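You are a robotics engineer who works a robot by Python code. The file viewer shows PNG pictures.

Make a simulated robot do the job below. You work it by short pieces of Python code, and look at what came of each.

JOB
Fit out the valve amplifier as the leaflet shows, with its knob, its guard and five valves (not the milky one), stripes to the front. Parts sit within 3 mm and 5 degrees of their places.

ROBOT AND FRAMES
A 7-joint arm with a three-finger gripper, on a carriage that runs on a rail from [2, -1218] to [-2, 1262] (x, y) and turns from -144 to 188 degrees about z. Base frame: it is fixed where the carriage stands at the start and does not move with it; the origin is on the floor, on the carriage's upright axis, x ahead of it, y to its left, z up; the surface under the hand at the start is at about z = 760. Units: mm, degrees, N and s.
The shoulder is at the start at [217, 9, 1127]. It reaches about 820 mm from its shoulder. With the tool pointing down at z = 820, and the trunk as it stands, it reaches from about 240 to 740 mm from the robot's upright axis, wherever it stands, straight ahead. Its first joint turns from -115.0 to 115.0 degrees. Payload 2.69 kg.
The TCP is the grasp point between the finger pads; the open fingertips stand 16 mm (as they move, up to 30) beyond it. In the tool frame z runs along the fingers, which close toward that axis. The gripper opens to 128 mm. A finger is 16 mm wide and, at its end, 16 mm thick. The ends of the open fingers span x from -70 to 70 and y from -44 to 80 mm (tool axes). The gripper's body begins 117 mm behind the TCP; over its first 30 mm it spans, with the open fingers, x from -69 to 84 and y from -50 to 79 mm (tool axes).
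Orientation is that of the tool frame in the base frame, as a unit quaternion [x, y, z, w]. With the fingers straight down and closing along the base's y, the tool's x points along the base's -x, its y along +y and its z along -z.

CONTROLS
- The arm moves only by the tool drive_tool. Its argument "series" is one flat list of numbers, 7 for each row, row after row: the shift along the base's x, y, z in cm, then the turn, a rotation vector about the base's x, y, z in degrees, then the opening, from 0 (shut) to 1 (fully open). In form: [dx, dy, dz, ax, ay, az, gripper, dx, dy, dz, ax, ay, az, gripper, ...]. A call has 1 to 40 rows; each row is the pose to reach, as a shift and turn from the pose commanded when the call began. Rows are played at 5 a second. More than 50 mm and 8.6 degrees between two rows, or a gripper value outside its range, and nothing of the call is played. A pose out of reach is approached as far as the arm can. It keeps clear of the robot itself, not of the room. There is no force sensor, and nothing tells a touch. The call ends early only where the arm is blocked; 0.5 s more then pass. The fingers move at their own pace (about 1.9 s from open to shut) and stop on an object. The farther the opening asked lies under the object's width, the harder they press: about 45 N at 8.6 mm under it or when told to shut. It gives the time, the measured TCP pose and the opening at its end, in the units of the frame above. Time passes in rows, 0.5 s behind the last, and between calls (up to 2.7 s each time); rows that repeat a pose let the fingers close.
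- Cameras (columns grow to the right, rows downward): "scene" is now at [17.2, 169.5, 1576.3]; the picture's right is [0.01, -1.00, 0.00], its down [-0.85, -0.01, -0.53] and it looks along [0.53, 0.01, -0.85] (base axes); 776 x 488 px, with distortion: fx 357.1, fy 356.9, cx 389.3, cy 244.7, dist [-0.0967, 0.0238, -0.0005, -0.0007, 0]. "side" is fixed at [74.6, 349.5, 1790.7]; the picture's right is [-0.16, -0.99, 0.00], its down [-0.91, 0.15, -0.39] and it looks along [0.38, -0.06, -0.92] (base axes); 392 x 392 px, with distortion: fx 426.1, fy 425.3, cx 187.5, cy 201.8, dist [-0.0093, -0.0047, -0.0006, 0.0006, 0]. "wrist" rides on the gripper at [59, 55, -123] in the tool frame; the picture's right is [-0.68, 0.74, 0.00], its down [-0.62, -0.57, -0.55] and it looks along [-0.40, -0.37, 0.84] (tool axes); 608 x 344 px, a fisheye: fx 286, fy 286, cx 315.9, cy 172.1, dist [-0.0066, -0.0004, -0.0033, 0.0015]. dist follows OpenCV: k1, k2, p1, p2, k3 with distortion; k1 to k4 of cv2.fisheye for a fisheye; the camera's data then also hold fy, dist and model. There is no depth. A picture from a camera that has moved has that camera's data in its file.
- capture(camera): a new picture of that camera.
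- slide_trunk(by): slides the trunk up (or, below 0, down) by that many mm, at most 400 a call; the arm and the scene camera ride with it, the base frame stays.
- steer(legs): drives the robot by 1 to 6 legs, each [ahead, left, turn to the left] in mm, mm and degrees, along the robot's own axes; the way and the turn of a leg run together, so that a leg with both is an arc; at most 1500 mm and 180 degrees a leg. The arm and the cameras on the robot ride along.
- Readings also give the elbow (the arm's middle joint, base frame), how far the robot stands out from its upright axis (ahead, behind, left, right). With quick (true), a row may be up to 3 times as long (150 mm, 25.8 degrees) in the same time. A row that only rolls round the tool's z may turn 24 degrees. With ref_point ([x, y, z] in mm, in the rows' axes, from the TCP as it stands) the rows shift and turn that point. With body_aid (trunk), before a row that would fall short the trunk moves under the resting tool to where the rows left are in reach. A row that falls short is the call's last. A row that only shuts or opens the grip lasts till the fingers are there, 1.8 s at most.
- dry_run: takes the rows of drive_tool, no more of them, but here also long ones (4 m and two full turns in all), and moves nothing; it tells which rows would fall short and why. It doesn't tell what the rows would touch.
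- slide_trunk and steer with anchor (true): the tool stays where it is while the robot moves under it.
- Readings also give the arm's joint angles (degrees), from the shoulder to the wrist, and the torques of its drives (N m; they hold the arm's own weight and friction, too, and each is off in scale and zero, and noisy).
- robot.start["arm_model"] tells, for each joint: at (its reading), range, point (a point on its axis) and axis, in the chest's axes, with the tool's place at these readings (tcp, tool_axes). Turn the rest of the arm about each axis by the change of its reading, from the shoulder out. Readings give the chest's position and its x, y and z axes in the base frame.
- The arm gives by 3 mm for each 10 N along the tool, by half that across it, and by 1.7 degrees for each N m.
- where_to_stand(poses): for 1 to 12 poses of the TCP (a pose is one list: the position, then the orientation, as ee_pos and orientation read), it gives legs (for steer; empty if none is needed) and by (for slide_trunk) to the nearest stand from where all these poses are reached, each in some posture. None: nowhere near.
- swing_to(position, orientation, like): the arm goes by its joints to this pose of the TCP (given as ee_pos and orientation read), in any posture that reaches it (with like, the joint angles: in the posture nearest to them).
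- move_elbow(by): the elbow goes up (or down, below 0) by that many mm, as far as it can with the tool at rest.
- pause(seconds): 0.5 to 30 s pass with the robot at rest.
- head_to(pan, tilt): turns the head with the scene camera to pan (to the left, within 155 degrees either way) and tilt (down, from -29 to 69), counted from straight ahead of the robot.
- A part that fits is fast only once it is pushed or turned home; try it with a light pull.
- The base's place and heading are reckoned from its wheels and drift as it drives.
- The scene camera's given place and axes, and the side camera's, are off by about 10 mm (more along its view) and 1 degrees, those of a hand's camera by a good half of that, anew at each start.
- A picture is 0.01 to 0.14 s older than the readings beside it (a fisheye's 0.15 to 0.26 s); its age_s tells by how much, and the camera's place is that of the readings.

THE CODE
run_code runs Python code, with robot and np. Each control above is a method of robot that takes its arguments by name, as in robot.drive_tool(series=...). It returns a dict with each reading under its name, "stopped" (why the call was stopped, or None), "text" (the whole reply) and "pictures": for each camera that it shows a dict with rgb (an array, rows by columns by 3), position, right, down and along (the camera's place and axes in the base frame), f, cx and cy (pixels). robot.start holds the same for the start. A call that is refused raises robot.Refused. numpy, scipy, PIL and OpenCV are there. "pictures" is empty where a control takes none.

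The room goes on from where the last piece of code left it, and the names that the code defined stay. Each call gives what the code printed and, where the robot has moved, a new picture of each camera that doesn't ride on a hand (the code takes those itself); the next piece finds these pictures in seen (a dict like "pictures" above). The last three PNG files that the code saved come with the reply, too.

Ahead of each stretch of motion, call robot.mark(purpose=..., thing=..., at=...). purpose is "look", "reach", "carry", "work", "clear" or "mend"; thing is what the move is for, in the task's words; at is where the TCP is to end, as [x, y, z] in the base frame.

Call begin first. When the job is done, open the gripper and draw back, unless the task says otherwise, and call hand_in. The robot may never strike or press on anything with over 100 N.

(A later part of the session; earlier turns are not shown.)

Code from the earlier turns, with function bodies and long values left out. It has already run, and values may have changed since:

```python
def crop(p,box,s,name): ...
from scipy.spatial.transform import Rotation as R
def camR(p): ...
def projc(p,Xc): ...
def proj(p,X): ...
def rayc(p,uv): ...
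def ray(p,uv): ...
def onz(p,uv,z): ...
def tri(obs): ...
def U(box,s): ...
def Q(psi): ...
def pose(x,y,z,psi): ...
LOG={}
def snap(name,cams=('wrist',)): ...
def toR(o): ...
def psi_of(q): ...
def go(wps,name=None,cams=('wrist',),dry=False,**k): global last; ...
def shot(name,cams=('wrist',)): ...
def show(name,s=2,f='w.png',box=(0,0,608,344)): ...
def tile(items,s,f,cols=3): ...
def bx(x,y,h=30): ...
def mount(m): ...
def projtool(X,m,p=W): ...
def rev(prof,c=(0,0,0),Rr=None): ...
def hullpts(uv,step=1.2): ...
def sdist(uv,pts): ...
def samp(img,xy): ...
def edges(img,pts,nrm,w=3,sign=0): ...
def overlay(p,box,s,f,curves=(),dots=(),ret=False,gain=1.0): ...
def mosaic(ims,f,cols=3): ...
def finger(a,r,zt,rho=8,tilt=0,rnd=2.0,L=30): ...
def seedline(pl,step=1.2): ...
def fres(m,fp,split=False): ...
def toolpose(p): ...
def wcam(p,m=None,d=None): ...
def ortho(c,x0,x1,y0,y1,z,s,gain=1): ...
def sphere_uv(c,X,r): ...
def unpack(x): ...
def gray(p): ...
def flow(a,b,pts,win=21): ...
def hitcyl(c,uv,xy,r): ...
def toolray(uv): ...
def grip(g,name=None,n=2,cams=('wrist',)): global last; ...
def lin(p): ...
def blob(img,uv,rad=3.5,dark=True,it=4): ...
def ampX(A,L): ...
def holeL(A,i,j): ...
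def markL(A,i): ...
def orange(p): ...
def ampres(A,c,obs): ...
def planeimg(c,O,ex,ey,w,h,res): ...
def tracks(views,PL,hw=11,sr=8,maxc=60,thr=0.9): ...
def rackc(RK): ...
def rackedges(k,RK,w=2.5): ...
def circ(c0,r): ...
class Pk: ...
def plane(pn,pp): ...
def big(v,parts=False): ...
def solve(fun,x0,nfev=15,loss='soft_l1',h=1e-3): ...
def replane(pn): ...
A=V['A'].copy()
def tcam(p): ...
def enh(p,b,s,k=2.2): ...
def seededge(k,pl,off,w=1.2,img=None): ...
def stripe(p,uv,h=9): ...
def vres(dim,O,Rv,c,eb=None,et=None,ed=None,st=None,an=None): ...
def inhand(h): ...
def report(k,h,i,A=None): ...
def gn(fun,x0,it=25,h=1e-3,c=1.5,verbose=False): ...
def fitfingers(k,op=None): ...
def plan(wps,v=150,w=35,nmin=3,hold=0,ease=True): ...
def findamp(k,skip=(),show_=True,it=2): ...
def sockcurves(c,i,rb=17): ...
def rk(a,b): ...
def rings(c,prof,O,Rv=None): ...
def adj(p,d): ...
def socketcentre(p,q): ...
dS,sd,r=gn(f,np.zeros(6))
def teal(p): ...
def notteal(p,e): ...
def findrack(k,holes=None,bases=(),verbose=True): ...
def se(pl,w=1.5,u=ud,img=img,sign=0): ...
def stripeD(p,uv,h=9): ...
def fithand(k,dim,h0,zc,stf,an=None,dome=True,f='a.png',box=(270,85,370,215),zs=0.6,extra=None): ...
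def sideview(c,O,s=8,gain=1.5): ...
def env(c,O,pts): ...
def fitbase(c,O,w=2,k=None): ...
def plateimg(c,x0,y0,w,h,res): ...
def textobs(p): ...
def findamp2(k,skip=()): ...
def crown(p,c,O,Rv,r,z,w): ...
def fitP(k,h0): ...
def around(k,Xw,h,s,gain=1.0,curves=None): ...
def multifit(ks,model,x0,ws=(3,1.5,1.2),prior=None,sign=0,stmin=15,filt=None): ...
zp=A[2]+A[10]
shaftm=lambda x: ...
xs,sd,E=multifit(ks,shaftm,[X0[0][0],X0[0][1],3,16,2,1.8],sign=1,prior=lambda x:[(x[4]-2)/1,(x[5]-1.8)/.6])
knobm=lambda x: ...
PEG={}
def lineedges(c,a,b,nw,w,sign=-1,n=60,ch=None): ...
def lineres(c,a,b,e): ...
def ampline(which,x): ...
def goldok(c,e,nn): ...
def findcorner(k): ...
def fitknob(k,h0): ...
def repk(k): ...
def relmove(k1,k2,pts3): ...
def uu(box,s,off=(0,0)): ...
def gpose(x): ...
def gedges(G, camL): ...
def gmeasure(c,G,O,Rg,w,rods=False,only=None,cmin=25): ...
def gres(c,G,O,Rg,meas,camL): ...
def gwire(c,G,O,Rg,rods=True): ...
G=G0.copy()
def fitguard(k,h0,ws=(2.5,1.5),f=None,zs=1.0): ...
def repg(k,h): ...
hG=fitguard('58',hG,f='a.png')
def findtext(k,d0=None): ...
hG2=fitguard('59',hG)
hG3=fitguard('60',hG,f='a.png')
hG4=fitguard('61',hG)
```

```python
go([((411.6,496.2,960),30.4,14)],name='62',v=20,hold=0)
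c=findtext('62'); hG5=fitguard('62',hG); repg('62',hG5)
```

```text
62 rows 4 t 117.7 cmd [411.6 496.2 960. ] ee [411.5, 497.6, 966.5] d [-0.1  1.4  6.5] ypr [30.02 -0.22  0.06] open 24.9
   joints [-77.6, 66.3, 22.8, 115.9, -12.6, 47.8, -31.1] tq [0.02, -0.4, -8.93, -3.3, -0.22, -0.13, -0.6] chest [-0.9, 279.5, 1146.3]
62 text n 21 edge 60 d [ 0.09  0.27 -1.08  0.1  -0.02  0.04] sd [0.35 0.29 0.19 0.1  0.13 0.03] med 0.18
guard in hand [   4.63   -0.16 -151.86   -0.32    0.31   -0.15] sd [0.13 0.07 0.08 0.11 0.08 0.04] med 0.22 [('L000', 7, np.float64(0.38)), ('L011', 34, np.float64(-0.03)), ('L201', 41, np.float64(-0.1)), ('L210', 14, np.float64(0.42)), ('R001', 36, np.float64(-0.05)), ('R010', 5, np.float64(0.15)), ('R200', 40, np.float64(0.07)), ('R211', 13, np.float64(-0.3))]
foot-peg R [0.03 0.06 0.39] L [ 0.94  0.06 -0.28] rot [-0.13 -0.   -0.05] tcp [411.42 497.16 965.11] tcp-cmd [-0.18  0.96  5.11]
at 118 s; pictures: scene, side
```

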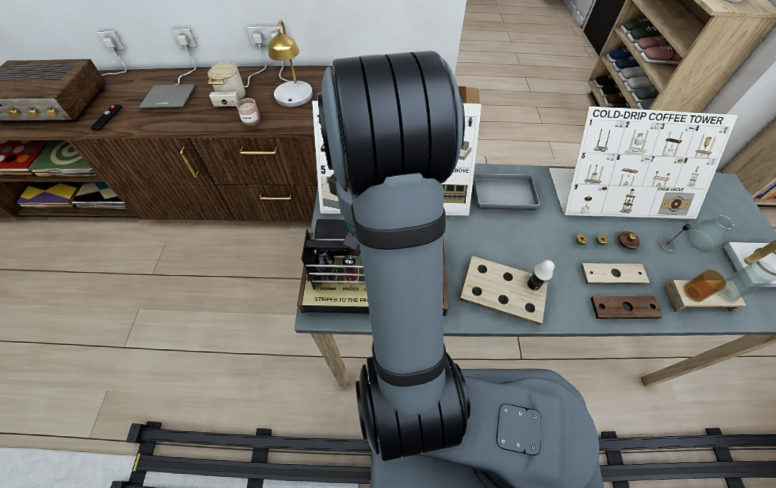

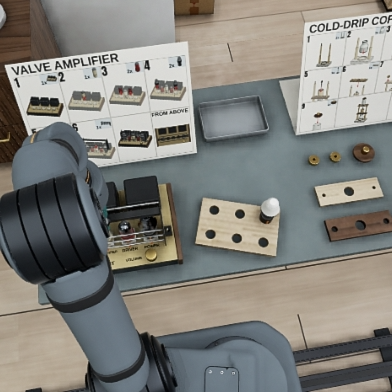

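```python
robot.mark(purpose='clear',thing='guard',at=[470,250,1085])
go([((411.5,496.5,964),30.3,14,25),((411.5,496.5,964.5),30.3,50),((411.5,496.5,1020),30.3,56,110),((420,460,1070),30,80),((470,250,1085),30,128)],name='63',v=190,hold=0,cams=('wrist','scene','side'))
crop(LOG['63_scene'],(285,195,465,330),8,'a.png'); crop(LOG['63_side'],(20,150,200,300),7,'b.png'); show('63',2.4)
```

```text
63 rows 16 t 122.1 cmd [ 470.  250. 1085.] ee [470.6, 250.8, 1086.1] d [0.6 0.8 1.1] ypr [30.02 -0.11  0.03] open 128.2
   joints [-44.2, 69.2, 13.0, 98.3, -23.1, 81.2, -78.2] tq [-0.97, 0.26, -11.62, -5.82, 0.05, -0.03, -0.26] chest [-0.7, 280.2, 1147.6]
at 122 s; pictures: scene, side, a.png, b.png, w.png
```

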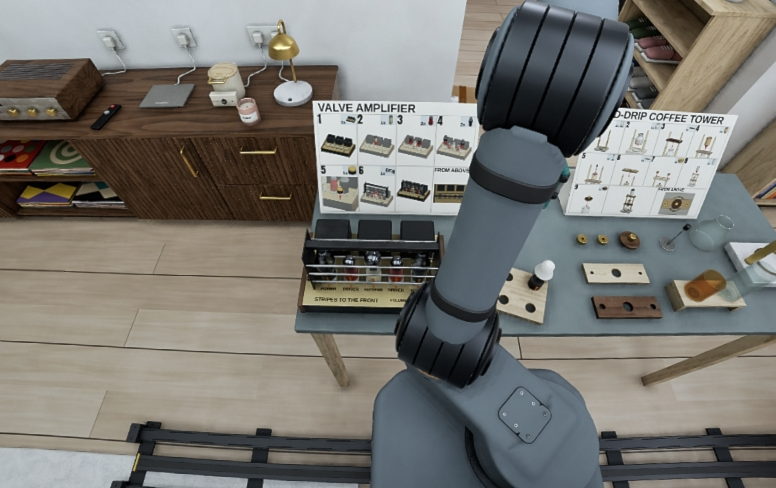

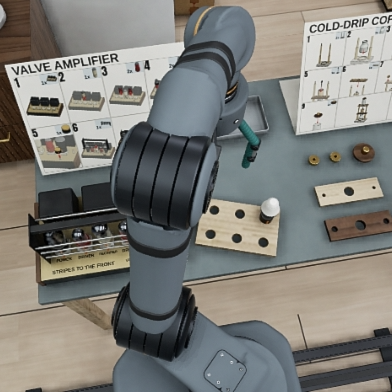

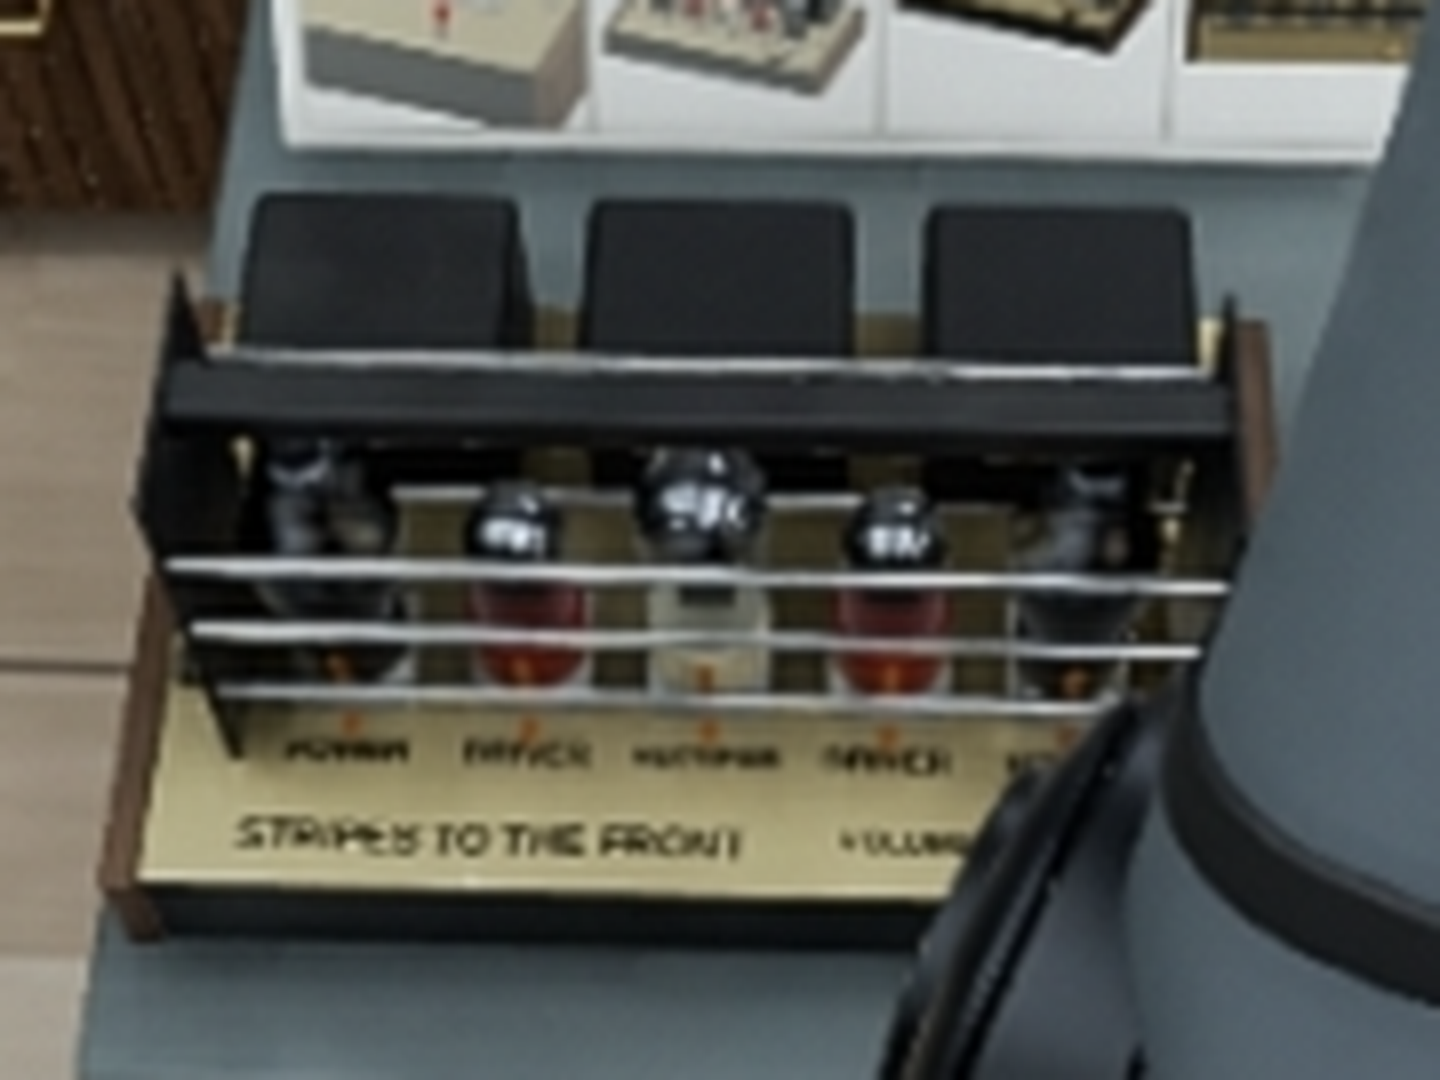

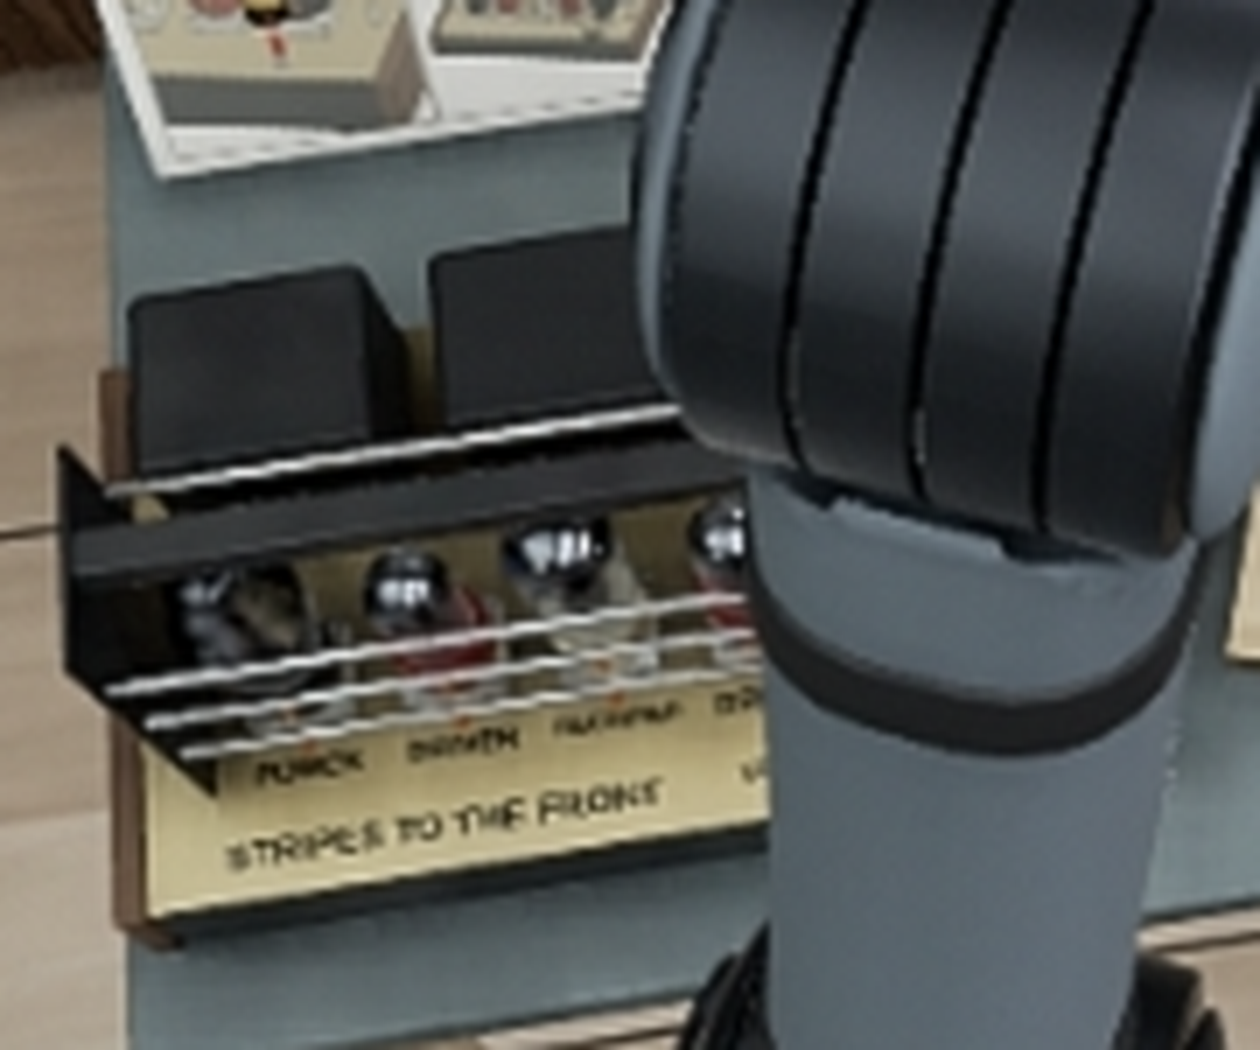

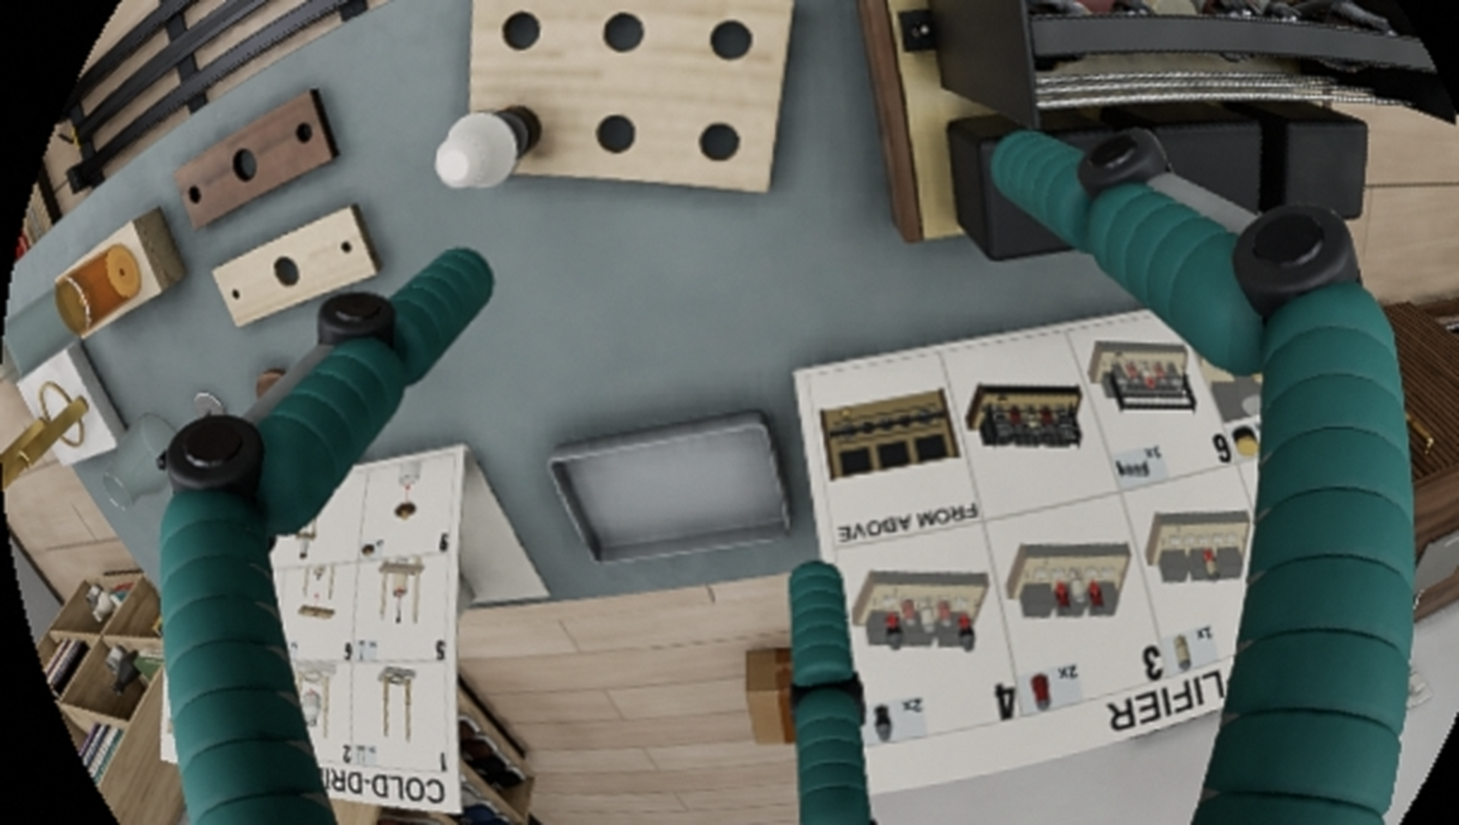

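```python
findtext('54')
xf,sd,E=multifit(('54','58','59','62'),knobm,[xs[0],xs[1],zp+1.3,13,20.3],ws=(2,1.5),prior=lambda x:[(x[3]-13)/0.1,(x[4]-20.3)/0.1]); print('knob rel. shaft foot',xf[:3]-[xs[0],xs[1],zp],sd[:3])
c=wcam(LOG['62_wrist']); cur=[hullpts(proj(c,knobm([xs[0],xs[1],zp+1.3,13,20.3])),.5)[0]]
for i in range(-2,3):
    S_=ampX(A,[0,i*A[4],0])[0]
    cur.append(sphere_uv(c,S_+[0,0,79.3],17.3) if i==0 else sphere_uv(c,S_+[0,0,61.85],14.1) if abs(i)==1 else proj(c,rev([(7.8,102.6)],S_)))
overlay(c,(130,10,520,190),3.6,'a.png',cur,gain=1.3)
c,_=findrack('63'); Og=np.r_[(PEG[1][:2]+PEG[-1][:2])/2,zp]; Rg=R.from_euler('z',A[3],degrees=True).as_matrix()
cs=adj(LOG['63_scene'],dS)
mosaic([overlay(c,(350,0,608,110),5,None,gwire(c,G,Og,Rg,False),[proj(c,PEG[-1])],ret=True,gain=1.7),overlay(cs,(285,215,465,315),7,None,gwire(cs,G,Og,Rg,False),ret=True,gain=1.5)],'b.png',1)
```

```text
54 text n 4 edge 44 d [-0.15 -0.23 -1.09  0.07  0.02  0.08] sd [0.38 0.39 0.58 0.13 0.13 0.12] med 0.17
knob rel. shaft foot [-0.35 -0.09 -2.05] [0.05 0.06 0.32]
63 rack d [ 0.03  0.33 -0.45  0.09 -0.01 -0.04] sd [0.57 0.58 0.53] n [44, 44, 41, 43, 42] [(1, 6), (2, 59), (3, 39)] med 0.1 tcp [ 470.44  251.35 1085.43] cmd [ 470.  250. 1085.]
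at 122 s; pictures: a.png, b.png
```

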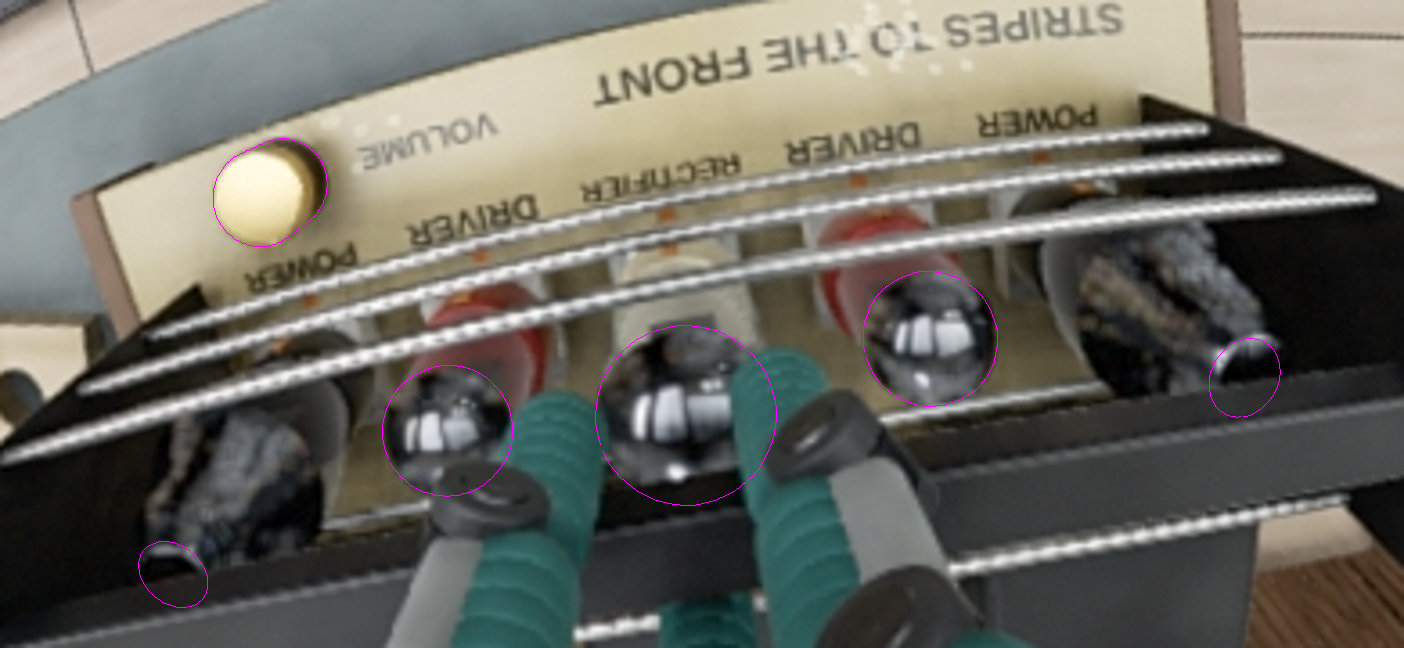

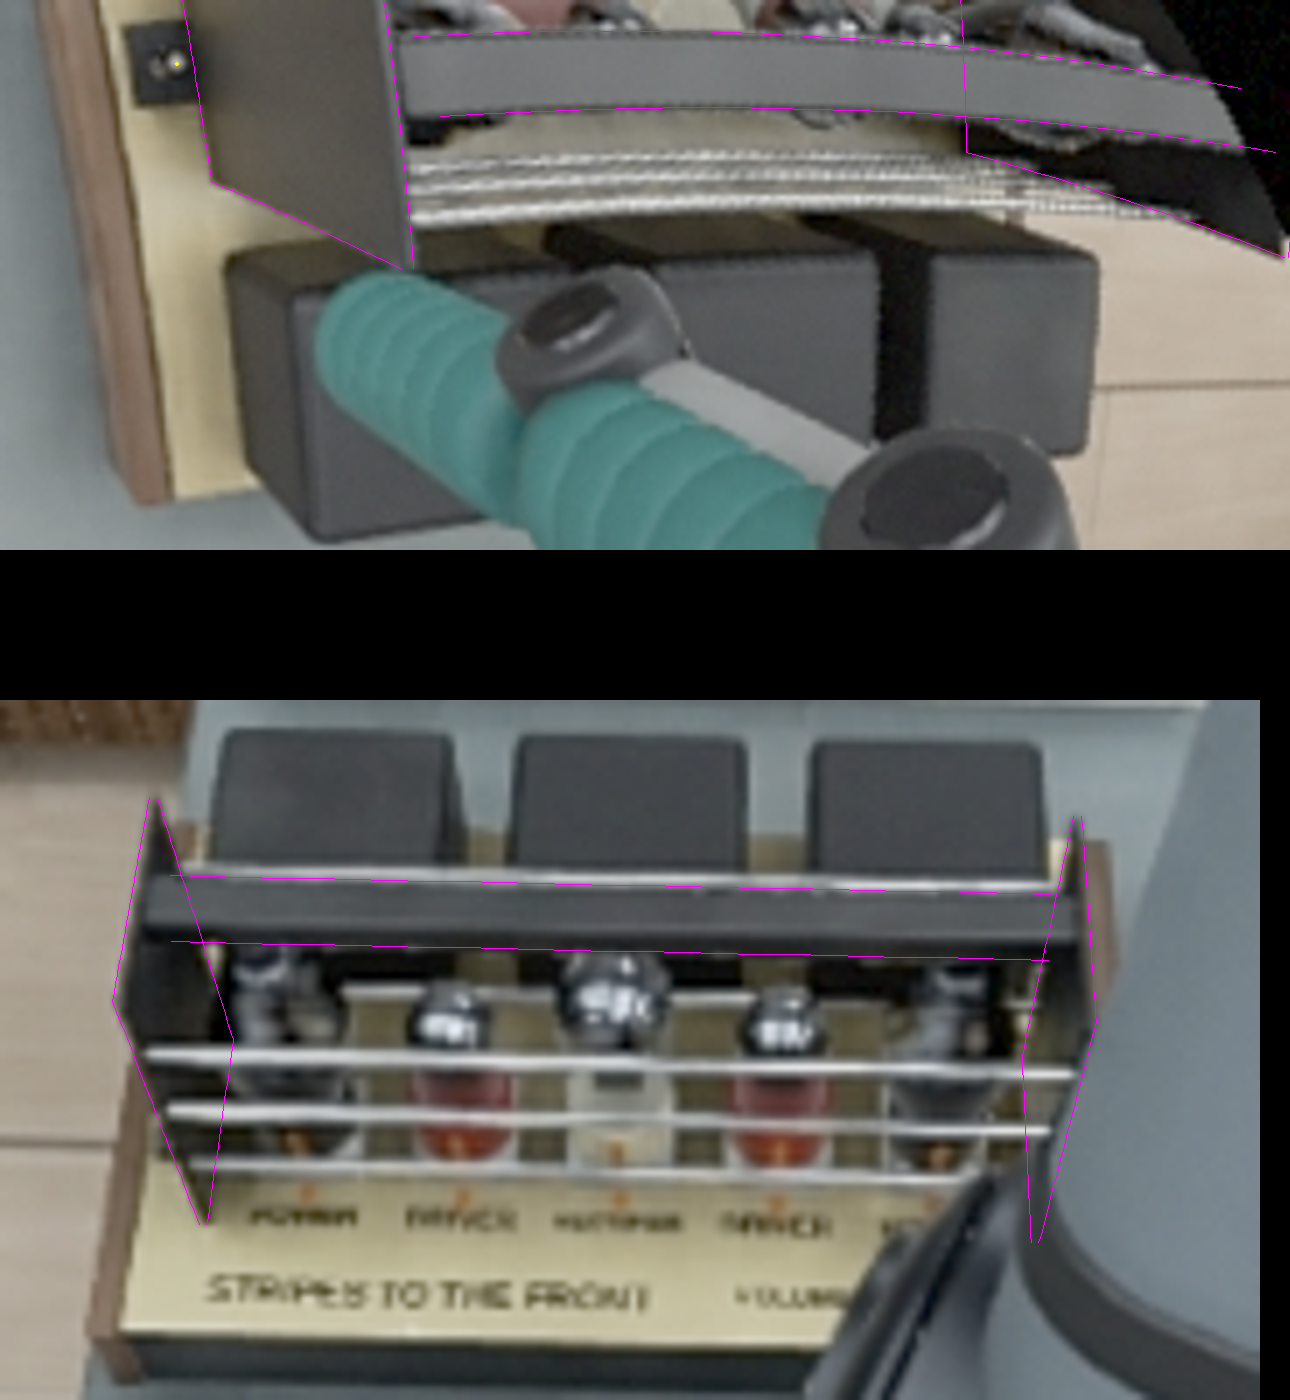

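Request:
hand_in()

```text
Handed in.
```

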